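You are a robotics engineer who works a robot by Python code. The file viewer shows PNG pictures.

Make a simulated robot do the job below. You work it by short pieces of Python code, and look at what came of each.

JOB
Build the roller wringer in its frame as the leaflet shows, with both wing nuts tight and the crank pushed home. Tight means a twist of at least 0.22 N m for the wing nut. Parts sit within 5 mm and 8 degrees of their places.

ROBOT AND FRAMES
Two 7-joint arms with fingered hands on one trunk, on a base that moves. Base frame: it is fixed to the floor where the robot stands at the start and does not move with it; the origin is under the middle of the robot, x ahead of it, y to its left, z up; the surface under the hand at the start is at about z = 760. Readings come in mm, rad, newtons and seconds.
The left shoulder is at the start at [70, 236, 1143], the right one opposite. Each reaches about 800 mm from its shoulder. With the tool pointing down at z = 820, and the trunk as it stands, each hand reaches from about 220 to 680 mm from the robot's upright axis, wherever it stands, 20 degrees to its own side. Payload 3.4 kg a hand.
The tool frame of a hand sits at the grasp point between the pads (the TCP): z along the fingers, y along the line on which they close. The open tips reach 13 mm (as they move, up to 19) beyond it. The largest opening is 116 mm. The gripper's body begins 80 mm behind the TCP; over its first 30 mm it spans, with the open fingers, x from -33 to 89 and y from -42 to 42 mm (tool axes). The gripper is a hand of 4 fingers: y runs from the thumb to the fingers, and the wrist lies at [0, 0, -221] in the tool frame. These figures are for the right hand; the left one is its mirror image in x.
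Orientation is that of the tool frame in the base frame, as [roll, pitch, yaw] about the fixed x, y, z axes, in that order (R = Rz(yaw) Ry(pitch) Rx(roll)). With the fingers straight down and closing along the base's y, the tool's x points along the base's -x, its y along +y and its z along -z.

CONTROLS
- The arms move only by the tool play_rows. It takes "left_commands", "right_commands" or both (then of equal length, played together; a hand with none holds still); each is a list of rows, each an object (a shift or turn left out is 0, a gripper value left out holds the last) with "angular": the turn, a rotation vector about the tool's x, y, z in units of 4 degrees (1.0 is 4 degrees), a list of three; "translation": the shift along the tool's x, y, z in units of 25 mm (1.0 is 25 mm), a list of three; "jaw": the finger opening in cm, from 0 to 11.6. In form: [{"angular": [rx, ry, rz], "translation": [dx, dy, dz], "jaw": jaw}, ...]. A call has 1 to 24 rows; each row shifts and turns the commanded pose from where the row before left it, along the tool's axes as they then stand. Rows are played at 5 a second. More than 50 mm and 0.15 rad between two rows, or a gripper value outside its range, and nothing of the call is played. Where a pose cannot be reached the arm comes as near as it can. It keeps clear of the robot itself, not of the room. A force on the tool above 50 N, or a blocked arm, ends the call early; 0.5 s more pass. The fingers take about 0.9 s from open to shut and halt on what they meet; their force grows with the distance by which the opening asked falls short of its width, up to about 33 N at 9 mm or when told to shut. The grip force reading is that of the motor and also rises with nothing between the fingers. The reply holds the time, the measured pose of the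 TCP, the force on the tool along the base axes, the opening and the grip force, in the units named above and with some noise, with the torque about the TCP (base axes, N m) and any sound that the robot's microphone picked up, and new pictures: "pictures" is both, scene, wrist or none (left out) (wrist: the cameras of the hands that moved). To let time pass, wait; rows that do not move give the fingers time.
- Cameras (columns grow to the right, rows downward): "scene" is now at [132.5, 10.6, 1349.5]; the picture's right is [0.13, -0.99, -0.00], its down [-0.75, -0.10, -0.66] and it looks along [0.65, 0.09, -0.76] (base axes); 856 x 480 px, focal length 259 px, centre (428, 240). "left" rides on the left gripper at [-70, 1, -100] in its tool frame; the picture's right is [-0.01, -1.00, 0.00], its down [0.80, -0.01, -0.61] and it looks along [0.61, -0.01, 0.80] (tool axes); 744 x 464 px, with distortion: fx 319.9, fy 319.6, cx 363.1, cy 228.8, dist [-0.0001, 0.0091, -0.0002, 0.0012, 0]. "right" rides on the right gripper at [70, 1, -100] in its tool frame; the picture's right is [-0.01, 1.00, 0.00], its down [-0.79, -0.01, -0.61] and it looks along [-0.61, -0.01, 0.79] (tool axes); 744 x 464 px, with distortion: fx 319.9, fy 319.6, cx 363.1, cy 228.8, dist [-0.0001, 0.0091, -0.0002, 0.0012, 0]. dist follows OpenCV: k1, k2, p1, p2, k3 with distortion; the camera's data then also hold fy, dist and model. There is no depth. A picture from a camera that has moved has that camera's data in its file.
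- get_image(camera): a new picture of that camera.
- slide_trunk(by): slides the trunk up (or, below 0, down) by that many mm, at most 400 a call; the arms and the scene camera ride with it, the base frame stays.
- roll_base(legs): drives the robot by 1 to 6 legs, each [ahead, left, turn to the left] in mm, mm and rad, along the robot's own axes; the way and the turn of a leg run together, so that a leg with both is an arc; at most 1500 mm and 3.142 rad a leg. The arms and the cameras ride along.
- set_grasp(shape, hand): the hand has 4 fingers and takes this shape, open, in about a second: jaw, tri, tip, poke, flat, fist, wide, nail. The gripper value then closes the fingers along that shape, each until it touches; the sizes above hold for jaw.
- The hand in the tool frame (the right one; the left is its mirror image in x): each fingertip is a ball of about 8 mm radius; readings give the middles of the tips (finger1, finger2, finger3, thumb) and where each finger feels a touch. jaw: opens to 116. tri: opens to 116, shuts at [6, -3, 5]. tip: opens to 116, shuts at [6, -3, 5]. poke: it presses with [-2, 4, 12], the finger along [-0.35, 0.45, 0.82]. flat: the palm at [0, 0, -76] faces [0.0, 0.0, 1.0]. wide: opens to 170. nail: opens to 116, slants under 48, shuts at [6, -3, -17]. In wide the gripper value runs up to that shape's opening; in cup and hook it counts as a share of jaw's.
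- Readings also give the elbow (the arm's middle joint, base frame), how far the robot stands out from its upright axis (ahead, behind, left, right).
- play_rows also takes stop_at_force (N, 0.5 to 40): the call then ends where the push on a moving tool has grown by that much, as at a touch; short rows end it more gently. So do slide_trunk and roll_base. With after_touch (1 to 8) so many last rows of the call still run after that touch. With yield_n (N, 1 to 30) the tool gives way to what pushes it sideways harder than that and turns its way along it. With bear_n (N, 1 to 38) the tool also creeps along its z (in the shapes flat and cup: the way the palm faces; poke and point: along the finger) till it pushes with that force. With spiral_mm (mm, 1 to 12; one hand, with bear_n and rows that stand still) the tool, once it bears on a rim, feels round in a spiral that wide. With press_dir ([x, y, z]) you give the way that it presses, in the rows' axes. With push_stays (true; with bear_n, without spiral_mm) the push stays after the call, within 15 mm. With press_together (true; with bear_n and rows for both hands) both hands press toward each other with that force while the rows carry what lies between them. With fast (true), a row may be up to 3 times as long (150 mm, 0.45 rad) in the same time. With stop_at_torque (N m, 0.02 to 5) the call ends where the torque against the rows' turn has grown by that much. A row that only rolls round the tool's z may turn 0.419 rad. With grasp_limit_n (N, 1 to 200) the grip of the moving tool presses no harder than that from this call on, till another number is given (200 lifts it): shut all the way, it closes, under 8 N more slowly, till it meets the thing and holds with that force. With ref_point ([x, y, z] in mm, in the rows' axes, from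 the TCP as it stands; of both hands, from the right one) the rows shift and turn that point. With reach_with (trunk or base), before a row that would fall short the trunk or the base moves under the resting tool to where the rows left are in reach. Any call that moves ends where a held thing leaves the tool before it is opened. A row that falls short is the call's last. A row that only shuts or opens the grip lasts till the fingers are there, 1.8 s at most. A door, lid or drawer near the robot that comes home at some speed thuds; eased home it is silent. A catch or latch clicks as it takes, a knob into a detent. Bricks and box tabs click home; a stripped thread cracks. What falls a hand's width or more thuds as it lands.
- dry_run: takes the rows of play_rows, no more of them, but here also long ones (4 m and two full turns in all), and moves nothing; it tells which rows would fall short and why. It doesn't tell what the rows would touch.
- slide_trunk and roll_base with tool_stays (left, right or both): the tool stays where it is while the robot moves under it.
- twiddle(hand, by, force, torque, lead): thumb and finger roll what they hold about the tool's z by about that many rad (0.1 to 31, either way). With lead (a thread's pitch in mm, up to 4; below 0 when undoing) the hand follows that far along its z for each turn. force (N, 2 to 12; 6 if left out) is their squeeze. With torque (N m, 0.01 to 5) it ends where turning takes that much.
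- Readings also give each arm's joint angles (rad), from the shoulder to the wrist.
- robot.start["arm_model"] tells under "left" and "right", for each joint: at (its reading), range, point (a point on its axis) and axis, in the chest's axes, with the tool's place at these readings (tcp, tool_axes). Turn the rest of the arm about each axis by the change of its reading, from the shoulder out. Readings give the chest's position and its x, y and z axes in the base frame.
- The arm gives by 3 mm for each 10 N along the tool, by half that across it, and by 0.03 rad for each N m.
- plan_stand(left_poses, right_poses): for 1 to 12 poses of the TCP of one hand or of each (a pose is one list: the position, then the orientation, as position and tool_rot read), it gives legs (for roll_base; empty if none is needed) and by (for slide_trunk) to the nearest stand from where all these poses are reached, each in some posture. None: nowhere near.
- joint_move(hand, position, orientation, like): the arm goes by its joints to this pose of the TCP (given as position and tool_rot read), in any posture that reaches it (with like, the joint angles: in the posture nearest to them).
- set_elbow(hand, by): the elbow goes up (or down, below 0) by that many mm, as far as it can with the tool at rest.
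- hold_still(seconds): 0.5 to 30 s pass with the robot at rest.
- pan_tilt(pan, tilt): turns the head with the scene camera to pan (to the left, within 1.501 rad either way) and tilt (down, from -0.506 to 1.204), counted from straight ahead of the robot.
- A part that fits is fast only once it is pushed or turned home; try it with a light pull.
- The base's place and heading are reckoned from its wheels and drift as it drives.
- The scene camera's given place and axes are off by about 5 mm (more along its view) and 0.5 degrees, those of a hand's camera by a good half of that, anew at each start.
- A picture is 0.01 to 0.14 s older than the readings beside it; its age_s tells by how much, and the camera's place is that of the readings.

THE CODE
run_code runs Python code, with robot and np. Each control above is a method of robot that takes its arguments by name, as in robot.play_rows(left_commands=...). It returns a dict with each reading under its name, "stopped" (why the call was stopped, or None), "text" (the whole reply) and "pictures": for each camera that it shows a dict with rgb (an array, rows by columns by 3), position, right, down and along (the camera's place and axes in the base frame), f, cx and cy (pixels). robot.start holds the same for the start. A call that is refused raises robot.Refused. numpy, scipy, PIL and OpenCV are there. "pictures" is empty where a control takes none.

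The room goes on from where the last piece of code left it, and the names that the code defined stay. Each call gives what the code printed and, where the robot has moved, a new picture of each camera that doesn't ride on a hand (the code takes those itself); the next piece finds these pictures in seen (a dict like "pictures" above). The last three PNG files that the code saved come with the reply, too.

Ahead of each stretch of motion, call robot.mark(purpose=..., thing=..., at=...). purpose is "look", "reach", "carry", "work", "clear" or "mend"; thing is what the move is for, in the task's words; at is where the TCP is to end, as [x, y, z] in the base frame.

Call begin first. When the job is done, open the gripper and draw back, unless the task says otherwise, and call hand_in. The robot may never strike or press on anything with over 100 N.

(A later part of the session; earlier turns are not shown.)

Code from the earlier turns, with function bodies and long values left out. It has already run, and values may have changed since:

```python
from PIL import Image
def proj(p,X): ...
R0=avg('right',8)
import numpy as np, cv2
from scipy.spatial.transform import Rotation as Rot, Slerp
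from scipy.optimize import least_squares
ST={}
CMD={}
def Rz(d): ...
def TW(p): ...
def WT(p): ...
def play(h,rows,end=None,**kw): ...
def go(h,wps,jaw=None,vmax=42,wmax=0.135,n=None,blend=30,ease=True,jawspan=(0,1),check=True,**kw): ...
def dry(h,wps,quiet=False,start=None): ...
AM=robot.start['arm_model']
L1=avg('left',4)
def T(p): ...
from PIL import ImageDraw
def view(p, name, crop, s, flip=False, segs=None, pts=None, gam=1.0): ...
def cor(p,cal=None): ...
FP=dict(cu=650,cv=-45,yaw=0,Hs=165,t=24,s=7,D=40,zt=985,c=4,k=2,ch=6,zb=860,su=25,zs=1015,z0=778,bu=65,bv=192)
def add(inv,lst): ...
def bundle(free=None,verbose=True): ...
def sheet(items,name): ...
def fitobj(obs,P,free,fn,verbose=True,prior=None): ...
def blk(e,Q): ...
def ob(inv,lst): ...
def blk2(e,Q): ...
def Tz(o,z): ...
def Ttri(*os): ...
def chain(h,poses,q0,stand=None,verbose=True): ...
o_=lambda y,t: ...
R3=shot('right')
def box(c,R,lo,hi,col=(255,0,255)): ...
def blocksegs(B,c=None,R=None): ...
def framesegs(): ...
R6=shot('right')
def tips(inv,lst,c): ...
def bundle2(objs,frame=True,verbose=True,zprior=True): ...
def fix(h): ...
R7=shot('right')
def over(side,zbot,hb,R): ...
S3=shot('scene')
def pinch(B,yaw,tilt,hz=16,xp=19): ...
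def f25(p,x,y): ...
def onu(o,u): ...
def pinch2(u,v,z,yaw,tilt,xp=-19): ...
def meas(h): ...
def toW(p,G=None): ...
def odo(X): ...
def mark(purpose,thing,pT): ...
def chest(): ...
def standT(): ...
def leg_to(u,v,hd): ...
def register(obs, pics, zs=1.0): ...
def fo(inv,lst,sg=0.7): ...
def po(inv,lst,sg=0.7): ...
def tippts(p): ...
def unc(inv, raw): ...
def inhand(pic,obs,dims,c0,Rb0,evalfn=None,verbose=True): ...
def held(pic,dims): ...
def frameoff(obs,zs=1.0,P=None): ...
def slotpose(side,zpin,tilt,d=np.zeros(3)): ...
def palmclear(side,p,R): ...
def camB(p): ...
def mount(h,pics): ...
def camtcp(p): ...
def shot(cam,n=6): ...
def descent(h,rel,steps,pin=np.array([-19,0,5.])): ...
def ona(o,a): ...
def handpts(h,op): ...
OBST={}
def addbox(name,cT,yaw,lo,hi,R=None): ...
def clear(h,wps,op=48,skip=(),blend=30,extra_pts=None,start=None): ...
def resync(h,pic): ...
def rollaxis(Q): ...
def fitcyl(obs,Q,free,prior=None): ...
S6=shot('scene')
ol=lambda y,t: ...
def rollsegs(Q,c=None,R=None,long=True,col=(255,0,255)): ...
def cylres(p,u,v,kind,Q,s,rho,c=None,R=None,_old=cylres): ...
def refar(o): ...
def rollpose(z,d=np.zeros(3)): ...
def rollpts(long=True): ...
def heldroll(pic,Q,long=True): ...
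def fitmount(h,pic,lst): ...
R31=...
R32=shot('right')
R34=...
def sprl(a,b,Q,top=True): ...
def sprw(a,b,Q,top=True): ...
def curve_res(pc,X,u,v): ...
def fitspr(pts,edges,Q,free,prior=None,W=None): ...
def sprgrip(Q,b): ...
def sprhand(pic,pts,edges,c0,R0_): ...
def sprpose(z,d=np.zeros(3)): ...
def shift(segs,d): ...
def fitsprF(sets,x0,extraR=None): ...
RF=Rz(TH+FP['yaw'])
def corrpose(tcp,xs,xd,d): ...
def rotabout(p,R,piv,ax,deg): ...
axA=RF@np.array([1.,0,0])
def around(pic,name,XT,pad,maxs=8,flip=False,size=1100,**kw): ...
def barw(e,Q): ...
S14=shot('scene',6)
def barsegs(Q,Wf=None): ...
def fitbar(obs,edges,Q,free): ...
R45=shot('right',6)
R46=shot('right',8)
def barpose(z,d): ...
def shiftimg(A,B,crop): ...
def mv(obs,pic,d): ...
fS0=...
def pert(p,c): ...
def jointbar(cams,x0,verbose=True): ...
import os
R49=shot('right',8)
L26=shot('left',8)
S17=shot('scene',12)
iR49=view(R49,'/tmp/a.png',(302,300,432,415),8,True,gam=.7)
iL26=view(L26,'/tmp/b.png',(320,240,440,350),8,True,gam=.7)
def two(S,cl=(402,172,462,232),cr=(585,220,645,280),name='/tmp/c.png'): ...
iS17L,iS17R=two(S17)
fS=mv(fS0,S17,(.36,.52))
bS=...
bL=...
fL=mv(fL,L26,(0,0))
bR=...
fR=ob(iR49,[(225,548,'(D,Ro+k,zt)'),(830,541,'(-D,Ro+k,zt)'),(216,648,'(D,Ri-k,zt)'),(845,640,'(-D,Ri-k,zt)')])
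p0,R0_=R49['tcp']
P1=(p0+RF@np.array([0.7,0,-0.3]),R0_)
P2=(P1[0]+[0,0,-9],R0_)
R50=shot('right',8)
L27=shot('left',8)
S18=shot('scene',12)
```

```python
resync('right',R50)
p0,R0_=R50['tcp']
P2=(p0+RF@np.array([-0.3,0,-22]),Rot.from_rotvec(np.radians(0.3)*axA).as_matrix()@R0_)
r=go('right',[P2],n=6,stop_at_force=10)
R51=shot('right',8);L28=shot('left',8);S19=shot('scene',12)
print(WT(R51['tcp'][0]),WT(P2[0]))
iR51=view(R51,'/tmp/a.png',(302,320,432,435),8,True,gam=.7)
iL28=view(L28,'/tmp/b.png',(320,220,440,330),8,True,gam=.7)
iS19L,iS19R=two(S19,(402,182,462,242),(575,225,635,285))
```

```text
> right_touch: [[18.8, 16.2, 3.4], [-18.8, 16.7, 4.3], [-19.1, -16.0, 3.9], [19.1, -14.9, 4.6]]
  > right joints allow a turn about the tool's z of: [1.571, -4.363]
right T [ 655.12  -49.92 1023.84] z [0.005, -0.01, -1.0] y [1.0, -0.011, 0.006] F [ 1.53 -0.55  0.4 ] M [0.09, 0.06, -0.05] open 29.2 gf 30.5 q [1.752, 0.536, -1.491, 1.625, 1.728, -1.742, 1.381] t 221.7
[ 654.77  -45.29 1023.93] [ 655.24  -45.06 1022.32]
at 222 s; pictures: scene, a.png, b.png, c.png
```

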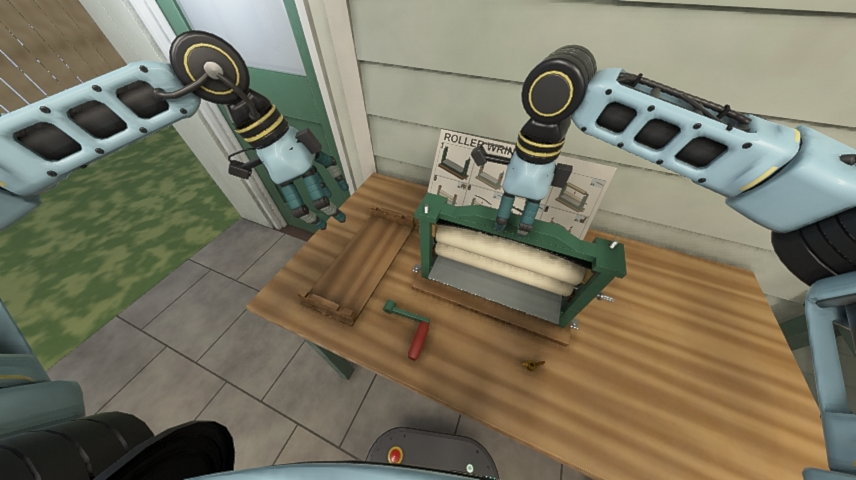

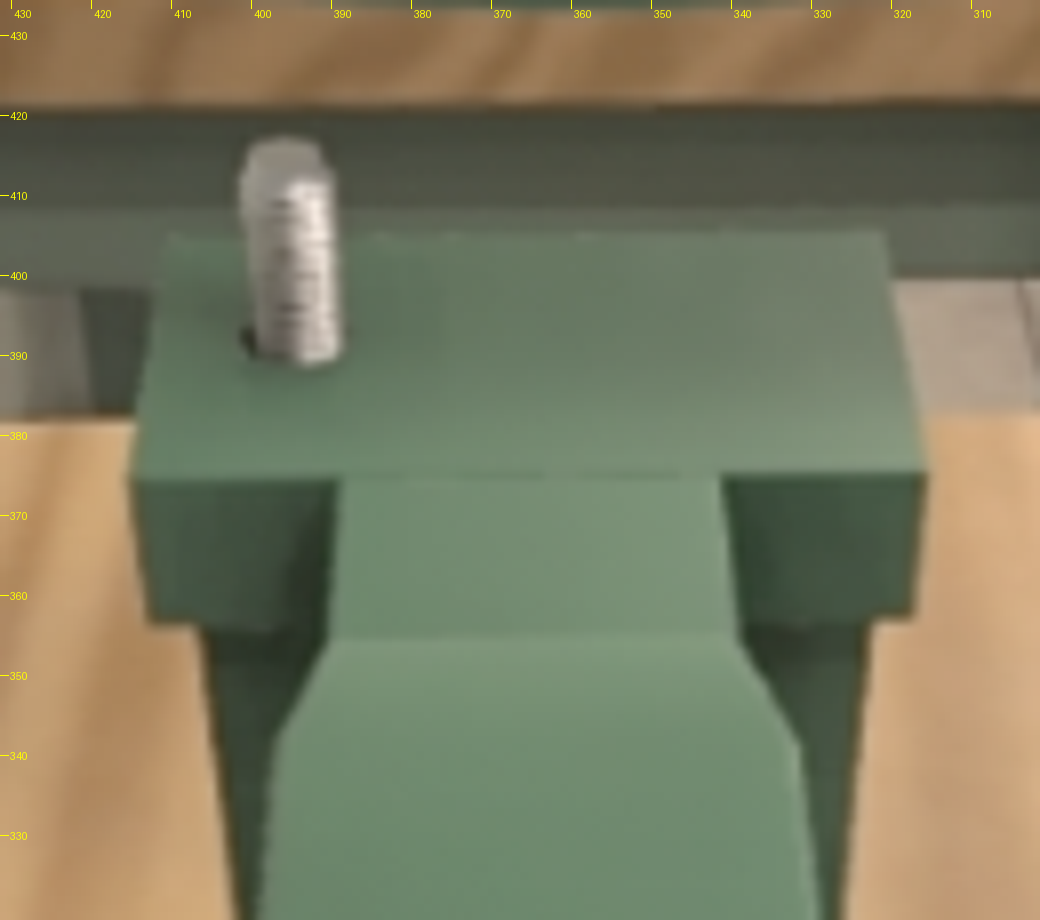

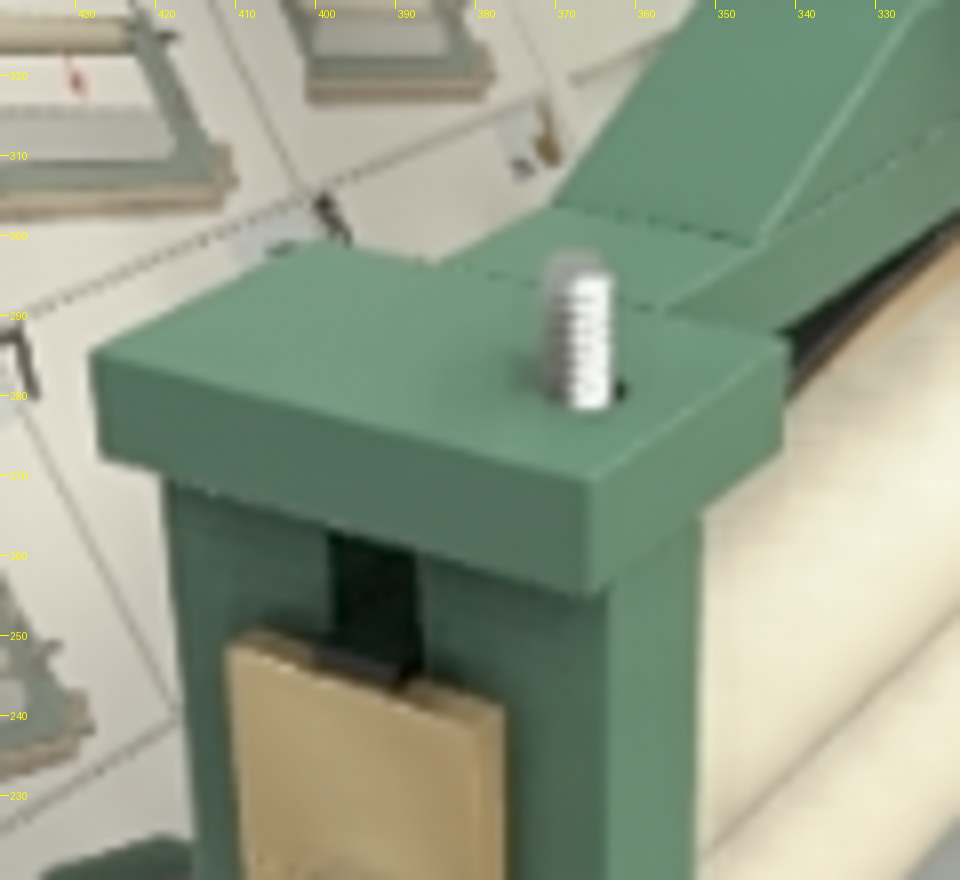

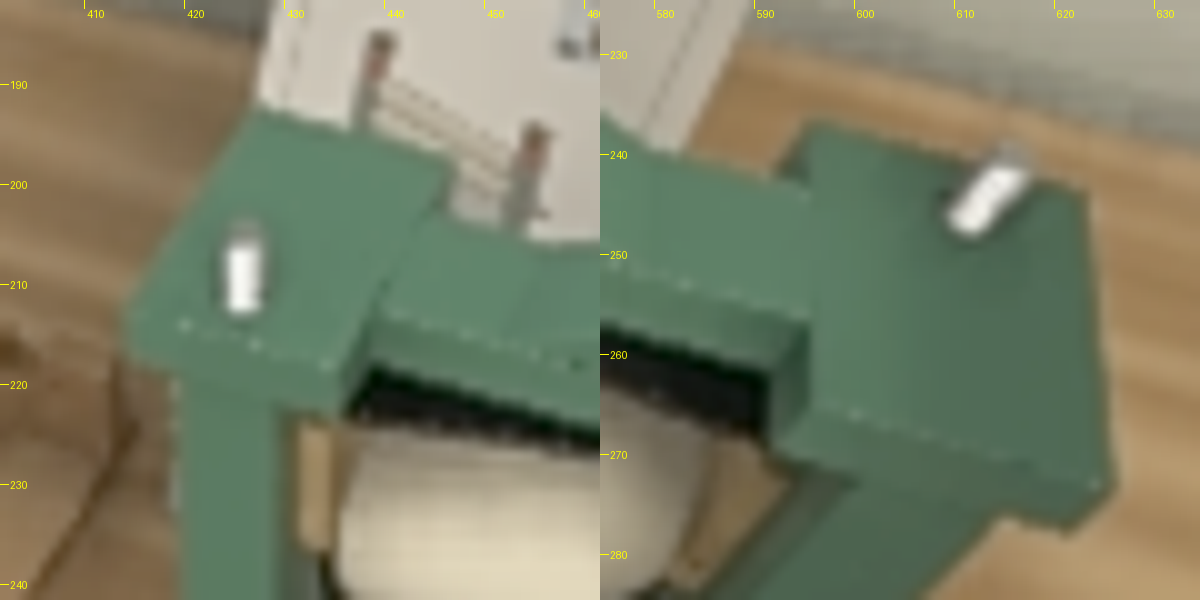

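```python
def listviews(XT,maxd=600):
    out=[]
    for n in sorted([k for k in globals() if k[0] in 'RSL' and k[1:].isdigit() and isinstance(globals()[k],dict)],key=lambda k:(k[0],int(k[1:]))):
        p_=globals()[n]
        try:
            pc=cor(p_);X=TW(XT);dep=(X-pc['position'])@pc['along'];q=proj(pc,X)[0];H,W=p_['rgb'].shape[:2]
            if 8<q[0]<W-8 and 8<q[1]<H-8 and dep>0 and np.linalg.norm(X-pc['position'])<maxd: out.append((n,q,np.linalg.norm(X-pc['position']),dep))
        except Exception as e: pass
    return out
def montage(XT,name,maxd=600,rad=35,cell=200,cols=6):
    vs=listviews(XT,maxd);im=Image.new('RGB',(cell*cols,cell*((len(vs)+cols-1)//cols)))
    for i,(n,q,d,dep) in enumerate(vs):
        p_=globals()[n];h=rad*p_['f']/dep
        t=Image.fromarray(p_['rgb']).transform((cell,cell),Image.EXTENT,(q[0]-h,q[1]-h,q[0]+h,q[1]+h),Image.BICUBIC)
        if n[0]!='S': t=t.rotate(180)
        ImageDraw.Draw(t).text((3,3),'%s %d'%(n,d),fill=(255,255,0));im.paste(t,(cell*(i%cols),cell*(i//cols)))
    im.save(name)
montage([524,-171,775],'/tmp/a.png',680)
montage([838,-343,775],'/tmp/b.png',560)
```

```text
at 222 s; pictures: a.png, b.png
```

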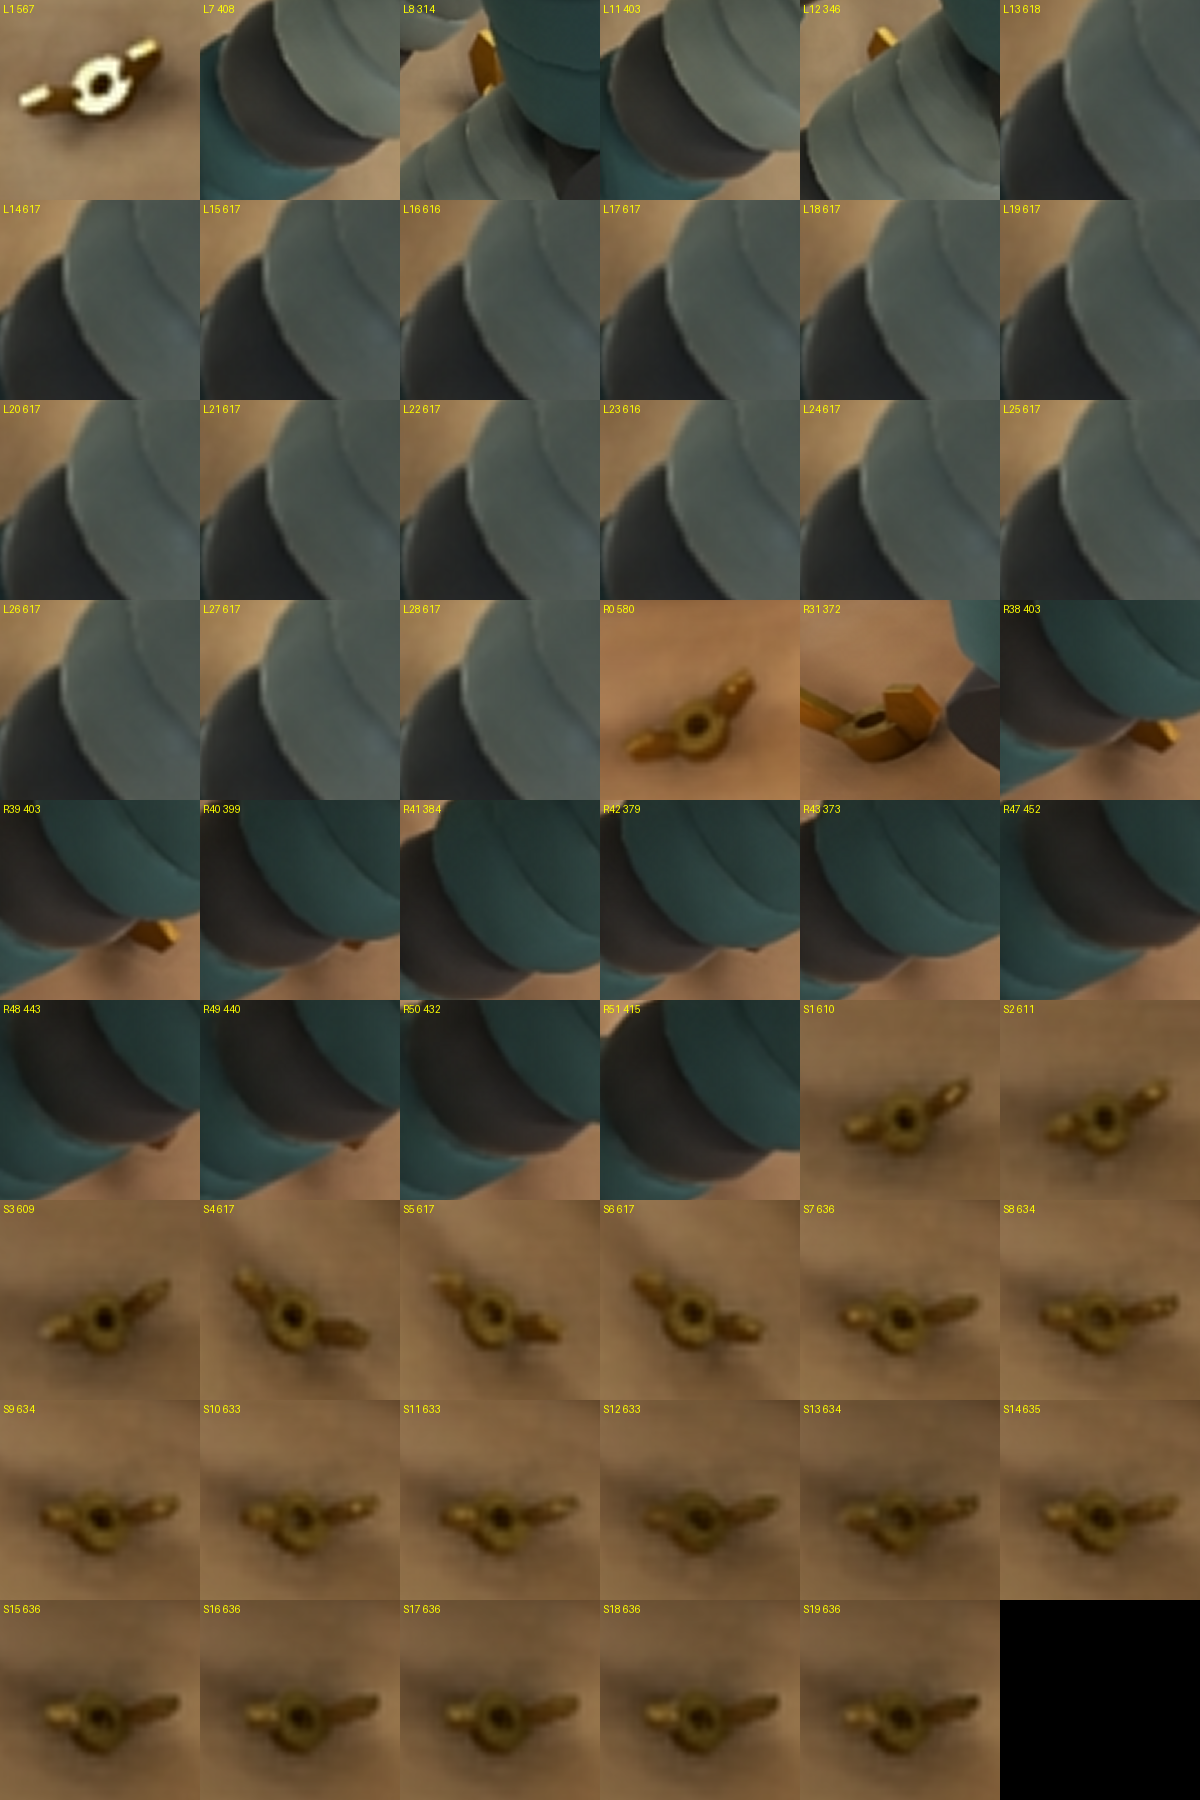

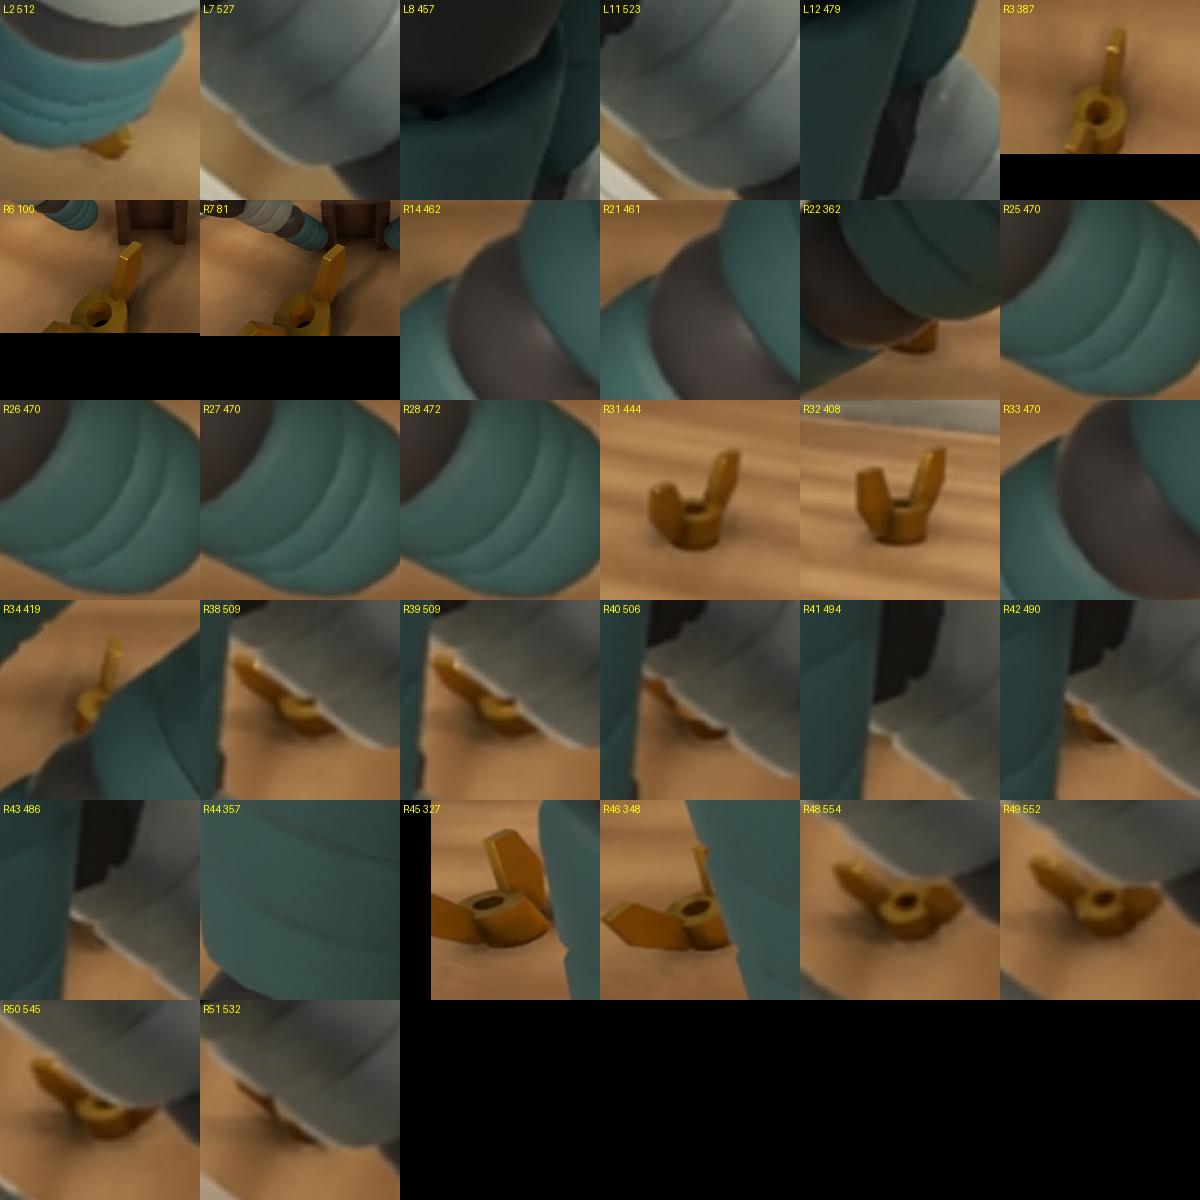

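```python
def multi(items,name,cell=400,cols=3,gam=.8):
    im=Image.new('RGB',(cell*cols,cell*((len(items)+cols-1)//cols)));invs=[]
    for i,(pic,XT,rad) in enumerate(items):
        pc=cor(pic);X=TW(XT);q=proj(pc,X)[0];h=rad*pic['f']/((X-pc['position'])@pc['along']);flip=pic['cam']!='scene'
        a=(255*(pic['rgb']/255.)**gam).astype(np.uint8)
        t=Image.fromarray(a).transform((cell,cell),Image.EXTENT,(q[0]+.5-h,q[1]+.5-h,q[0]+.5+h,q[1]+.5+h),Image.BICUBIC)
        if flip: t=t.rotate(180)
        im.paste(t,(cell*(i%cols),cell*(i//cols)));invs.append((pic,q,h,flip))
    im.save(name)
    def inv(x,y):
        i=int(x//cell)+cols*int(y//cell);pic,q,h,flip=invs[i];fx,fy=(x%cell+.5)/cell*2-1,(y%cell+.5)/cell*2-1
        if flip: fx,fy=-fx,-fy
        return (pic,q[0]+fx*h,q[1]+fy*h)
    def fwd(i,u,v):
        pic,q,h,flip=invs[i];fx,fy=(u-q[0])/h,(v-q[1])/h
        if flip: fx,fy=-fx,-fy
        return (cell*(i%cols)+(fx+1)/2*cell-.5,cell*(i//cols)+(fy+1)/2*cell-.5)
    inv.fwd=fwd;inv.name=name;inv.pics=[v[0] for v in invs];inv.cell=cell;inv.cols=cols
    return inv
n2=[838,-343,775];n1=[524,-171,775]
iN2=multi([(R6,n2,30),(R7,n2,30),(R45,n2,42),(R46,n2,42),(R31,n2,30),(R32,n2,30),(R49,n2,30),(R3,n2,30),(R34,n2,30)],'/tmp/a.png')
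iN1=multi([(L1,n1,32),(R0,n1,32),(R31,n1,45),(S3,n1,32),(S6,n1,32),(S19,n1,32)],'/tmp/b.png')
```

```text
at 222 s; pictures: a.png, b.png
```

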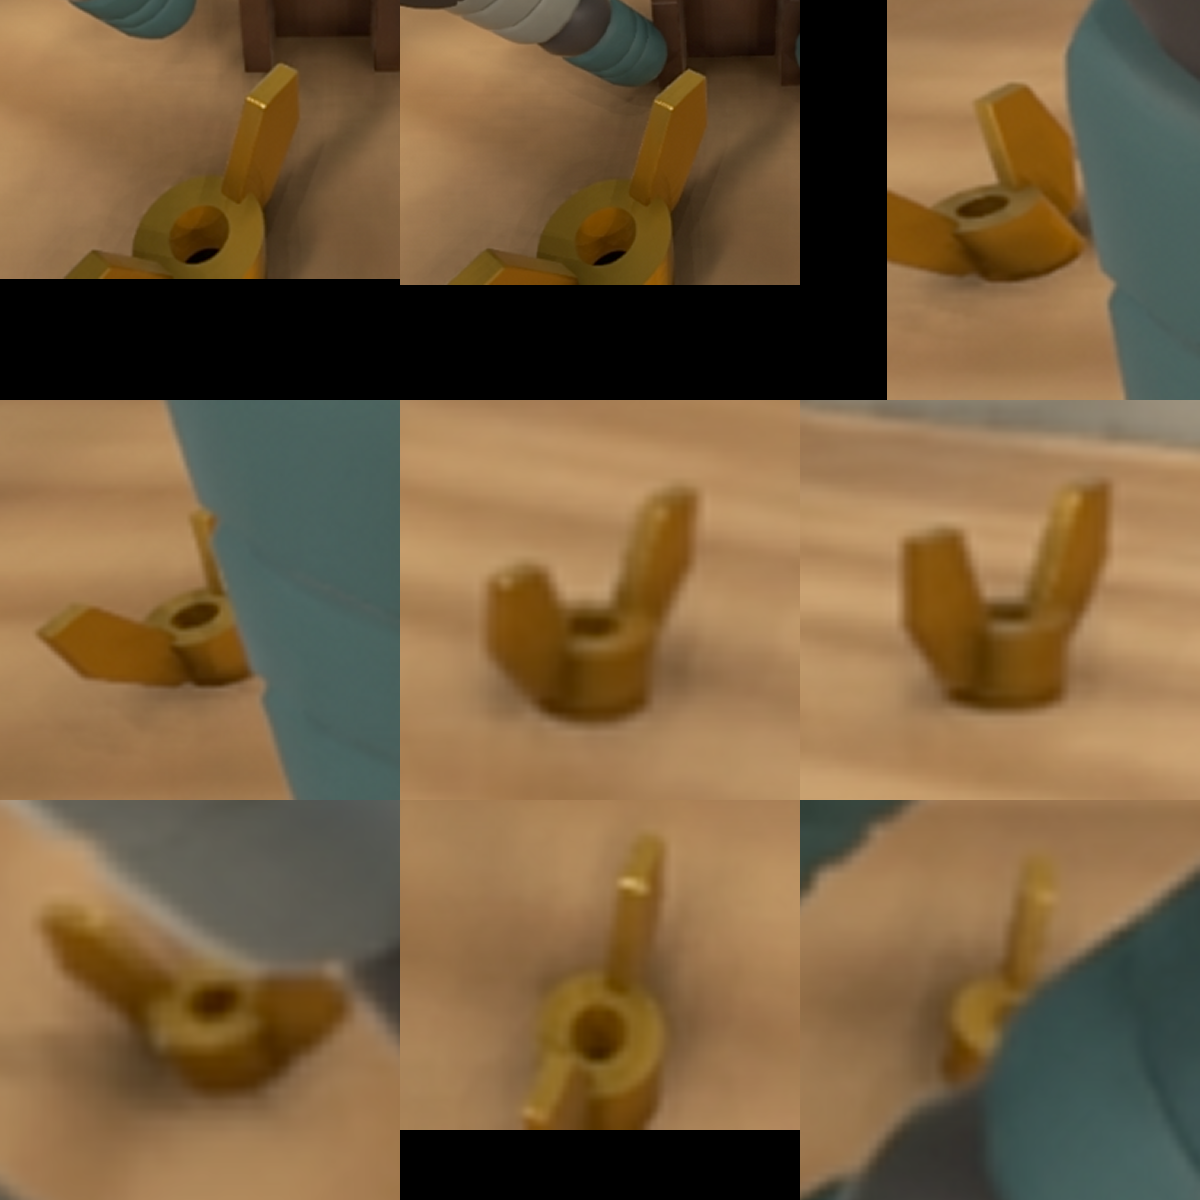

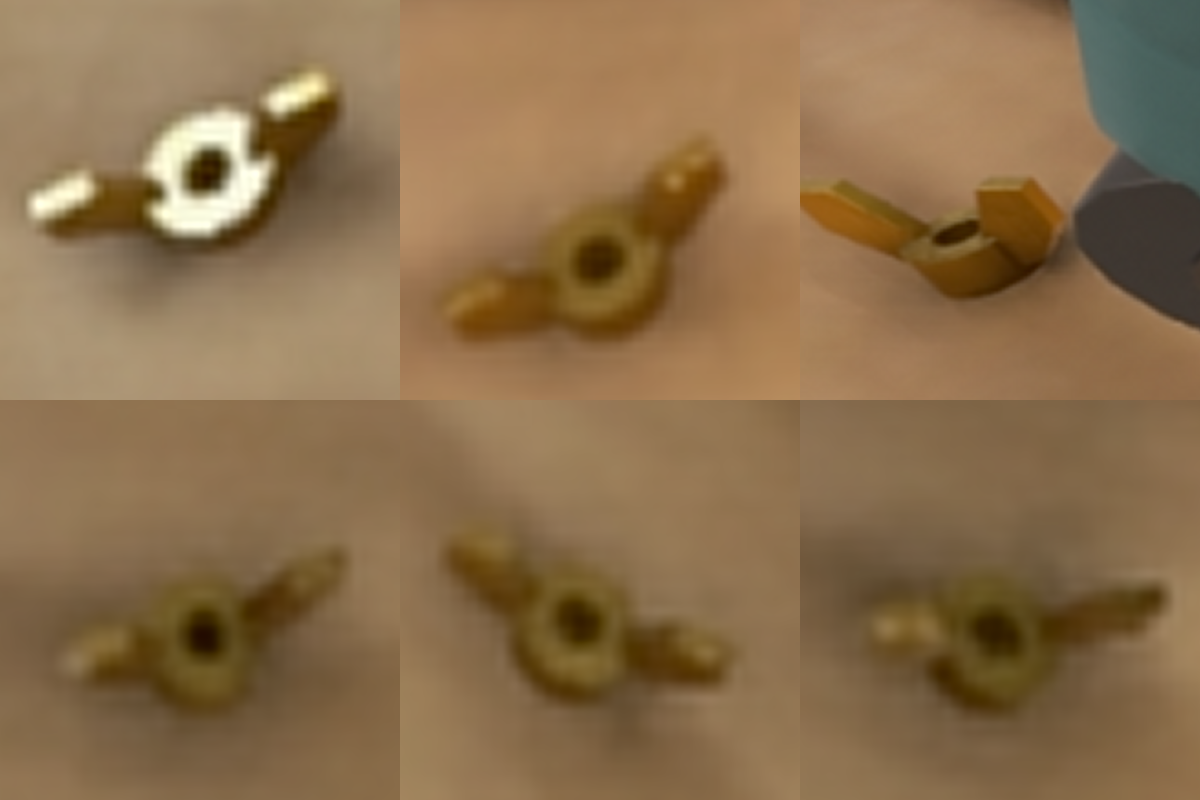

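```python
NP=dict(u=838,v=-343,z=762,yaw=-15,h=10,H=25,x1=16,x2=24,h2=13,x0=7,tw=1.8,R=9.3,h0=2,rb=4)
def nutw(e,Q): return TW(np.array([Q['u'],Q['v'],Q['z']])+Rz(Q['yaw'])@np.array(eval(e,{},dict(Q)),float))
oN=ob(iN2,[(199,232,'(0,0,h)'),(247,100,'(x1,tw,H)'),(265,107,'(x1,-tw,H)'),(280,64,'(x2,tw,H)'),(297,70,'(x2,-tw,H)'),(298,122,'(x2,-tw,h2)'),(224,190,'(x0,tw,h)'),(243,198,'(x0,-tw,h)'),(93,250,'(-x1,tw,H)'),(107,256,'(-x1,-tw,H)'),
(605,235,'(0,0,h)'),(655,102,'(x1,tw,H)'),(672,108,'(x1,-tw,H)'),(689,69,'(x2,tw,H)'),(706,76,'(x2,-tw,H)'),(706,124,'(x2,-tw,h2)'),(632,193,'(x0,tw,h)'),(650,200,'(x0,-tw,h)'),(490,249,'(-x1,tw,H)'),(504,255,'(-x1,-tw,H)'),
(982,207,'(0,0,h)'),(992,102,'(x1,-tw,H)'),(1027,85,'(x2,-tw,H)'),(1073,143,'(x2,-tw,h2)'),(1018,185,'(x0,-tw,h)'),
(194,616,'(0,0,h)'),(88,607,'(-x1,-tw,H)'),(50,637,'(-x2,-tw,H)'),(85,677,'(-x2,-tw,h2)'),(185,683,'(-R,-tw,h0)'),(170,630,'(-x0,-tw,h)'),
(591,624,'(0,0,h)'),(695,489,'(x2,-tw,H)'),(500,580,'(-x2,0,H)'),(1005,612,'(0,0,h)'),(1110,482,'(x2,-tw,H)'),(912,541,'(-x2,0,H)'),(914,625,'(-x2,0,h2)'),(1007,693,'(0,0,0)'),
(598,1032,'(0,0,h)'),(634,883,'(x1,0,H)'),(650,838,'(x2,0,H)')])
def fitnut(obs,Q,free,sig=3.):
    pics=[];[pics.append(o_x[0]) for o_x in obs if not any(o_x[0] is q for q in pics)]
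    idx=[[o_x[0] is q for q in pics].index(True) for o_x in obs];pcs=[cor(q) for q in pics]
    def f(x):
        P=dict(Q);P.update(zip(free,x));d=x[len(free):].reshape(-1,3);r=[]
        for (p,u,v,e),i in zip(obs,idx): r+=list(proj(pcs[i],nutw(e,P)+d[i])[0]-[u,v])
        return np.r_[r,d.ravel()/sig*.5]
    s=least_squares(f,np.r_[[Q[k] for k in free],np.zeros(3*len(pics))],loss='soft_l1');P=dict(Q);P.update(zip(free,[float(x) for x in s.x]));print({k:round(v,2) for k,v in P.items()},'rms',np.sqrt((s.fun**2).mean()).round(2));return P
N2=fitnut(oN,NP,['u','v','z','yaw','h','H','x1','x2','h2','x0','tw','h0'])
oN1=ob(iN1,[(207,171,'(0,0,h)'),(61,196,'(-(x1+x2)/2,0,H)'),(297,91,'((x1+x2)/2,0,H)'),(598,260,'(0,0,h)'),(956,233,'(0,0,h)'),(979,187,'(x1,-tw,H)'),(1026,184,'(x2,-tw,H)'),(203,636,'(0,0,h)'),(577,621,'(0,0,h)'),(996,634,'(0,0,h)'),(1163,592,'(x2,0,H)'),(874,626,'(-x2,0,H)')])
N1=dict(N2);N1.update(u=524,v=-171,yaw=-60);N1=fitnut(oN1,N1,['u','v','yaw'])
def nutsegs(Q,Wf=None):
    Wf=Wf or (lambda x,y,z:nutw(str((float(x),float(y),float(z))),Q));g=Q;out=[]
    for rr,z in ((g['R'],0),(g['R'],g['h']),(g['rb'],g['h'])):
        out+=[(Wf(rr*np.cos(t),rr*np.sin(t),z),Wf(rr*np.cos(t+.3927),rr*np.sin(t+.3927),z)) for t in np.arange(16)*.3927]
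    pr=[(g['x0'],g['h']),(g['x1'],g['H']),(g['x2'],g['H']),(g['x2'],g['h2']),(g['R'],g['h0'])]
    for s_ in (1,-1):
        for y in (g['tw'],-g['tw']): out+=[(Wf(s_*pr[i][0],y,pr[i][1]),Wf(s_*pr[i+1][0],y,pr[i+1][1])) for i in range(4)]
    return out
def overlay(inv,segs,col=(255,0,255)):
    im=Image.open(inv.name);d=ImageDraw.Draw(im)
    for i,pic in enumerate(inv.pics):
        pc=cor(pic)
        for sg in segs:
            q=proj(pc,np.array(sg[:2]));d.line([inv.fwd(i,*k) for k in q],fill=col)
    im.save(inv.name)
overlay(iN2,nutsegs(N2));overlay(iN1,nutsegs(N1))
```

```text
{'u': 834.15, 'v': -344.18, 'z': 762.62, 'yaw': -12.5, 'h': 11.1, 'H': 24.71, 'x1': 13.82, 'x2': 22.77, 'h2': 13.77, 'x0': 7.22, 'tw': 1.48, 'R': 9.3, 'h0': 2.87, 'rb': 4} rms 1.01
{'u': 517.32, 'v': -171.54, 'z': 762.62, 'yaw': -61.51, 'h': 11.1, 'H': 24.71, 'x1': 13.82, 'x2': 22.77, 'h2': 13.77, 'x0': 7.22, 'tw': 1.48, 'R': 9.3, 'h0': 2.87, 'rb': 4} rms 5.79
at 222 s; pictures: a.png, b.png
```

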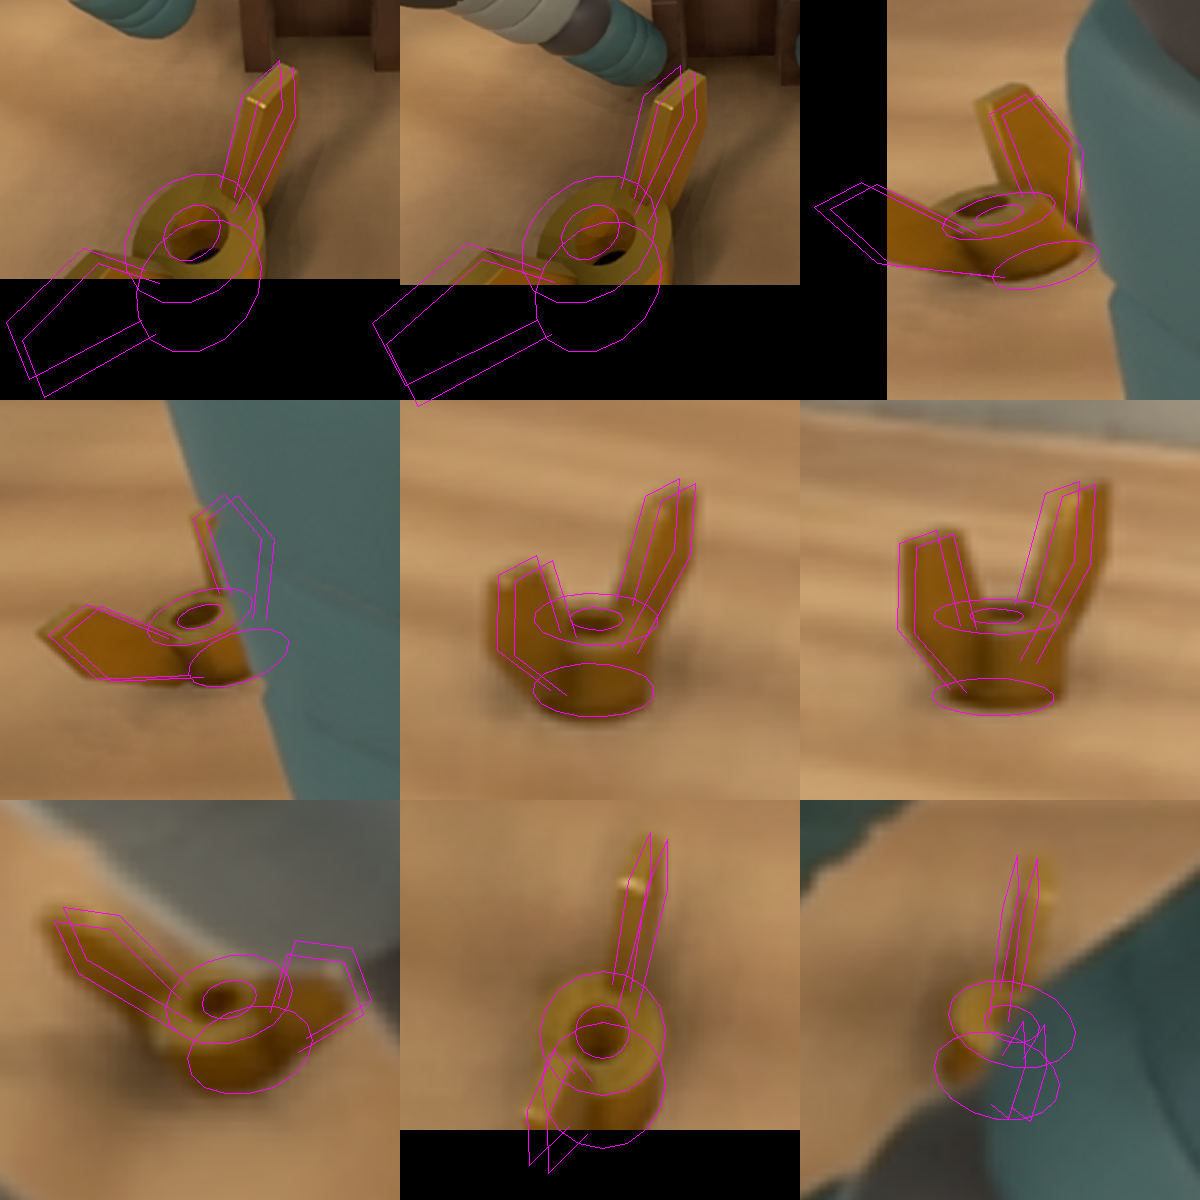

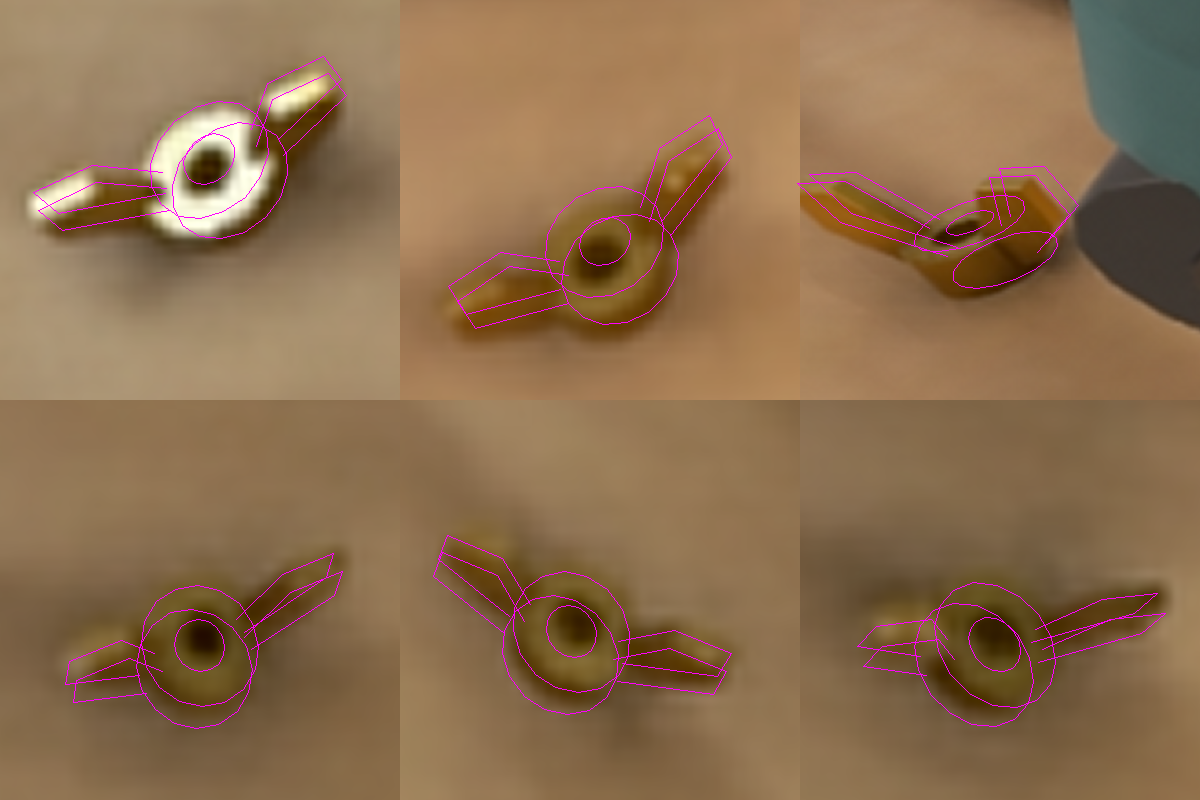

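```python
NP=dict(N2);NP.update(R=9.0)
addbox('barhump',[FP['cu'],FP['cv'],993],FP['yaw'],[-16,-100,0],[16,100,33])
addbox('barflat',[FP['cu'],FP['cv'],993],FP['yaw'],[-16,-140,0],[16,140,13.3])
addbox('plateL',[FP['cu'],FP['cv'],993],FP['yaw'],[-34,140,0],[34,184,13.3])
addbox('plateR',[FP['cu'],FP['cv'],993],FP['yaw'],[-34,-184,0],[34,-140,13.3])
print(OBST['barhump'],OBST['tray'],OBST['fbase'],WT(OBST['barhump'][0]))
resync('right',R51);p0,R0_=R51['tcp']
Rn=o_(-61.5,0)
wps=[(p0+[0,0,42],R0_),(TW([545,-120,1062]),o_(-75,0)),(TW([518,-168,950]),Rn),(TW([518,-171.5,842]),Rn)]
print(dry('right',wps)[:40]);print(clear('right',wps,op=46))
print(clear('right',wps[-1:]+[(TW([518,-171.5,786]),Rn)],op=30,start=wps[-1]))
chain('right',[('pre',[518,-171.5,842],Rn),('nut',[518,-171.5,786],Rn),('up',[530,-120,1000],o_(0,0)),('up2',[570,0,1090],o_(80,0)),('stud',[635,112,1060],o_(160,0)),('stud',[635,112,1044],o_(165,0)),('stud',[635,112,1044],o_(90,0)),('stud',[635,112,1044],o_(0,0)),('stud',[635,112,1044],o_(-90,0)),('stud',[635,112,1044],o_(-160,0))],ST['right_joint angles']);print(AM['right']['range'])
```

```text
(array([655.2 ,  51.62, 993.  ]), array([[ 0.99, -0.15,  0.  ],
       [ 0.15,  0.99,  0.  ],
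       [ 0.  ,  0.  ,  1.  ]]), array([ -16., -100.,    0.]), array([ 16., 100.,  33.])) (array([655.2 ,  51.62,   0.  ]), array([[ 0.99, -0.15,  0.  ],
       [ 0.15,  0.99,  0.  ],
       [ 0.  ,  0.  ,  1.  ]]), array([ -62., -146.,  760.]), array([ 45., 146., 846.])) (array([655.2 ,  51.62,   0.  ]), array([[ 0.99, -0.15,  0.  ],
       [ 0.15,  0.99,  0.  ],
       [ 0.  ,  0.  ,  1.  ]]), array([ -65., -188.,  760.]), array([ 65., 188., 780.])) [655.2  -51.51 993.  ]
12 every row is in reach
right fingertips at the last pose, as now bent (base frame): [[546.0, -63.0, 832.0], [569.0, -93.0, 832.0], [536.0, -118.0, 832.0], [513.0, -88.0, 832.0]]
every row is in reach
right fingertips a
clear {'tray': 22.8, 'barhump': 6.5, 'barflat': 11.2, 'plateR': 43.1}
{'tray': 22.8, 'barhump': 6.5, 'barflat': 11.2, 'plateR': 43.1}
clear {'tray': 7.7, 'fbase': 29.3, 'table': 15.0}
{'tray': 7.7, 'fbase': 29.3, 'table': 15.0}
pre        err 0.0 [ 1.47  1.09 -1.8   2.41  1.3  -1.4   1.12] elbow [ 504. -470. 1122.]
nut        err 0.0 [ 1.36  1.04 -1.88  2.32  1.14 -1.29  1.13] elbow [ 509. -461. 1100.]
up         err 0.0 [ 1.71  0.87 -1.43  2.27  1.8  -1.7   0.11] elbow [ 538. -421. 1174.]
up2        err 0.0 [ 1.79  0.36 -1.3   1.67  1.82 -1.89 -1.32] elbow [ 567. -287. 1209.]
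stud       err 9.3 [ 1.73 -0.07 -1.32  1.02  1.57 -1.85 -2.97] elbow [ 545. -172. 1192.]
stud       err 21.8 [ 1.7  -0.02 -1.34  1.14  1.57 -1.81 -2.97] elbow [ 551. -184. 1184.]
stud       err 0.0 [ 1.72 -0.09 -1.35  0.97  1.57 -1.82 -1.8 ] elbow [ 543. -168. 1188.]
stud       err 0.0 [ 1.72 -0.09 -1.35  0.98  1.58 -1.82 -0.23] elbow [ 543. -168. 1188.]
stud       err 0.0 [ 1.72 -0.09 -1.35  0.98  1.58 -1.82  1.35] elbow [ 543. -168. 1188.]
stud       err 0.0 [ 1.72 -0.09 -1.35  0.98  1.58 -1.82  2.57] elbow [ 543. -168. 1188.]
[[-1.15192, 2.96706], [-0.40143, 2.56563], [-2.56563, 2.56563], [0.03491, 2.51327], [-2.86234, 2.86234], [-2.00713, 2.00713], [-3.00197, 3.00197]]
at 222 s; pictures: scene
```

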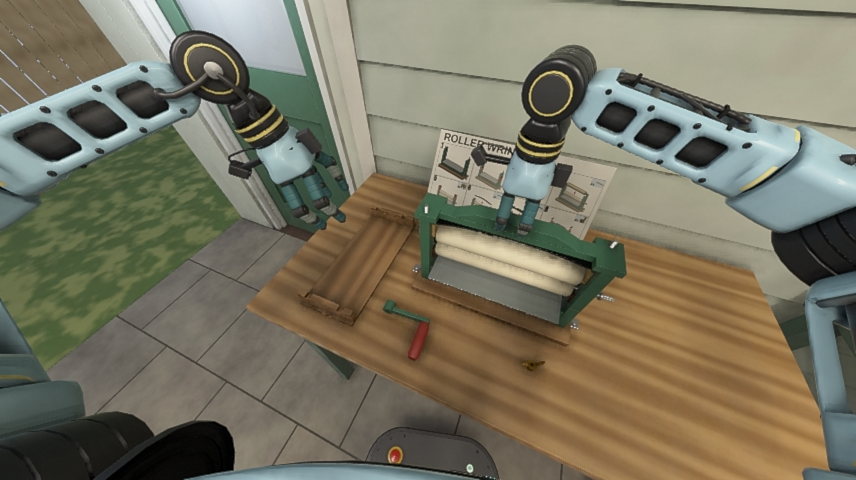

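```python
mark('clear','top bar',WT(p0)+[0,0,42])
r=play('right',[{'jaw':4.6}],CMD['right'])
mark('reach','wing nut',[518,-171.5,842])
r=go('right',wps,jaw=2.4,jawspan=(0.35,0.8))
R52=shot('right',8)
iR52=unc(view(cor(R52),'/tmp/a.png',(292,90,442,230),7,True,segs=nutsegs(N1)),R52)
view(cor(R52),'/tmp/b.png',(0,0,744,464),1.5,True)
print(WT(R52['tcp'][0]))
```

```text
> right joints allow a turn about the tool's z of: [1.571, -4.363]
right T [ 655.03  -49.9  1023.94] z [0.004, -0.011, -1.0] y [1.0, -0.01, 0.005] F [-0.57  0.9  -0.6 ] M [0.02, 0.04, 0.01] open 45.4 gf 0.1 q [1.752, 0.534, -1.491, 1.621, 1.726, -1.745, 1.379] t 223.5
  > right joints allow a turn about the tool's z of: [1.92, -4.014]
right T [ 518.02 -174.19  838.44] z [0.002, 0.001, -1.0] y [0.88, 0.475, 0.003] F [-0.18  0.13 -0.1 ] M [0.02, 0.01, 0.03] open 23.5 gf 0.1 q [1.347, 1.112, -1.693, 2.414, 1.257, -1.433, 1.098] t 226.4
[ 515.48 -173.33  839.33]
at 226 s; pictures: scene, a.png, b.png
```

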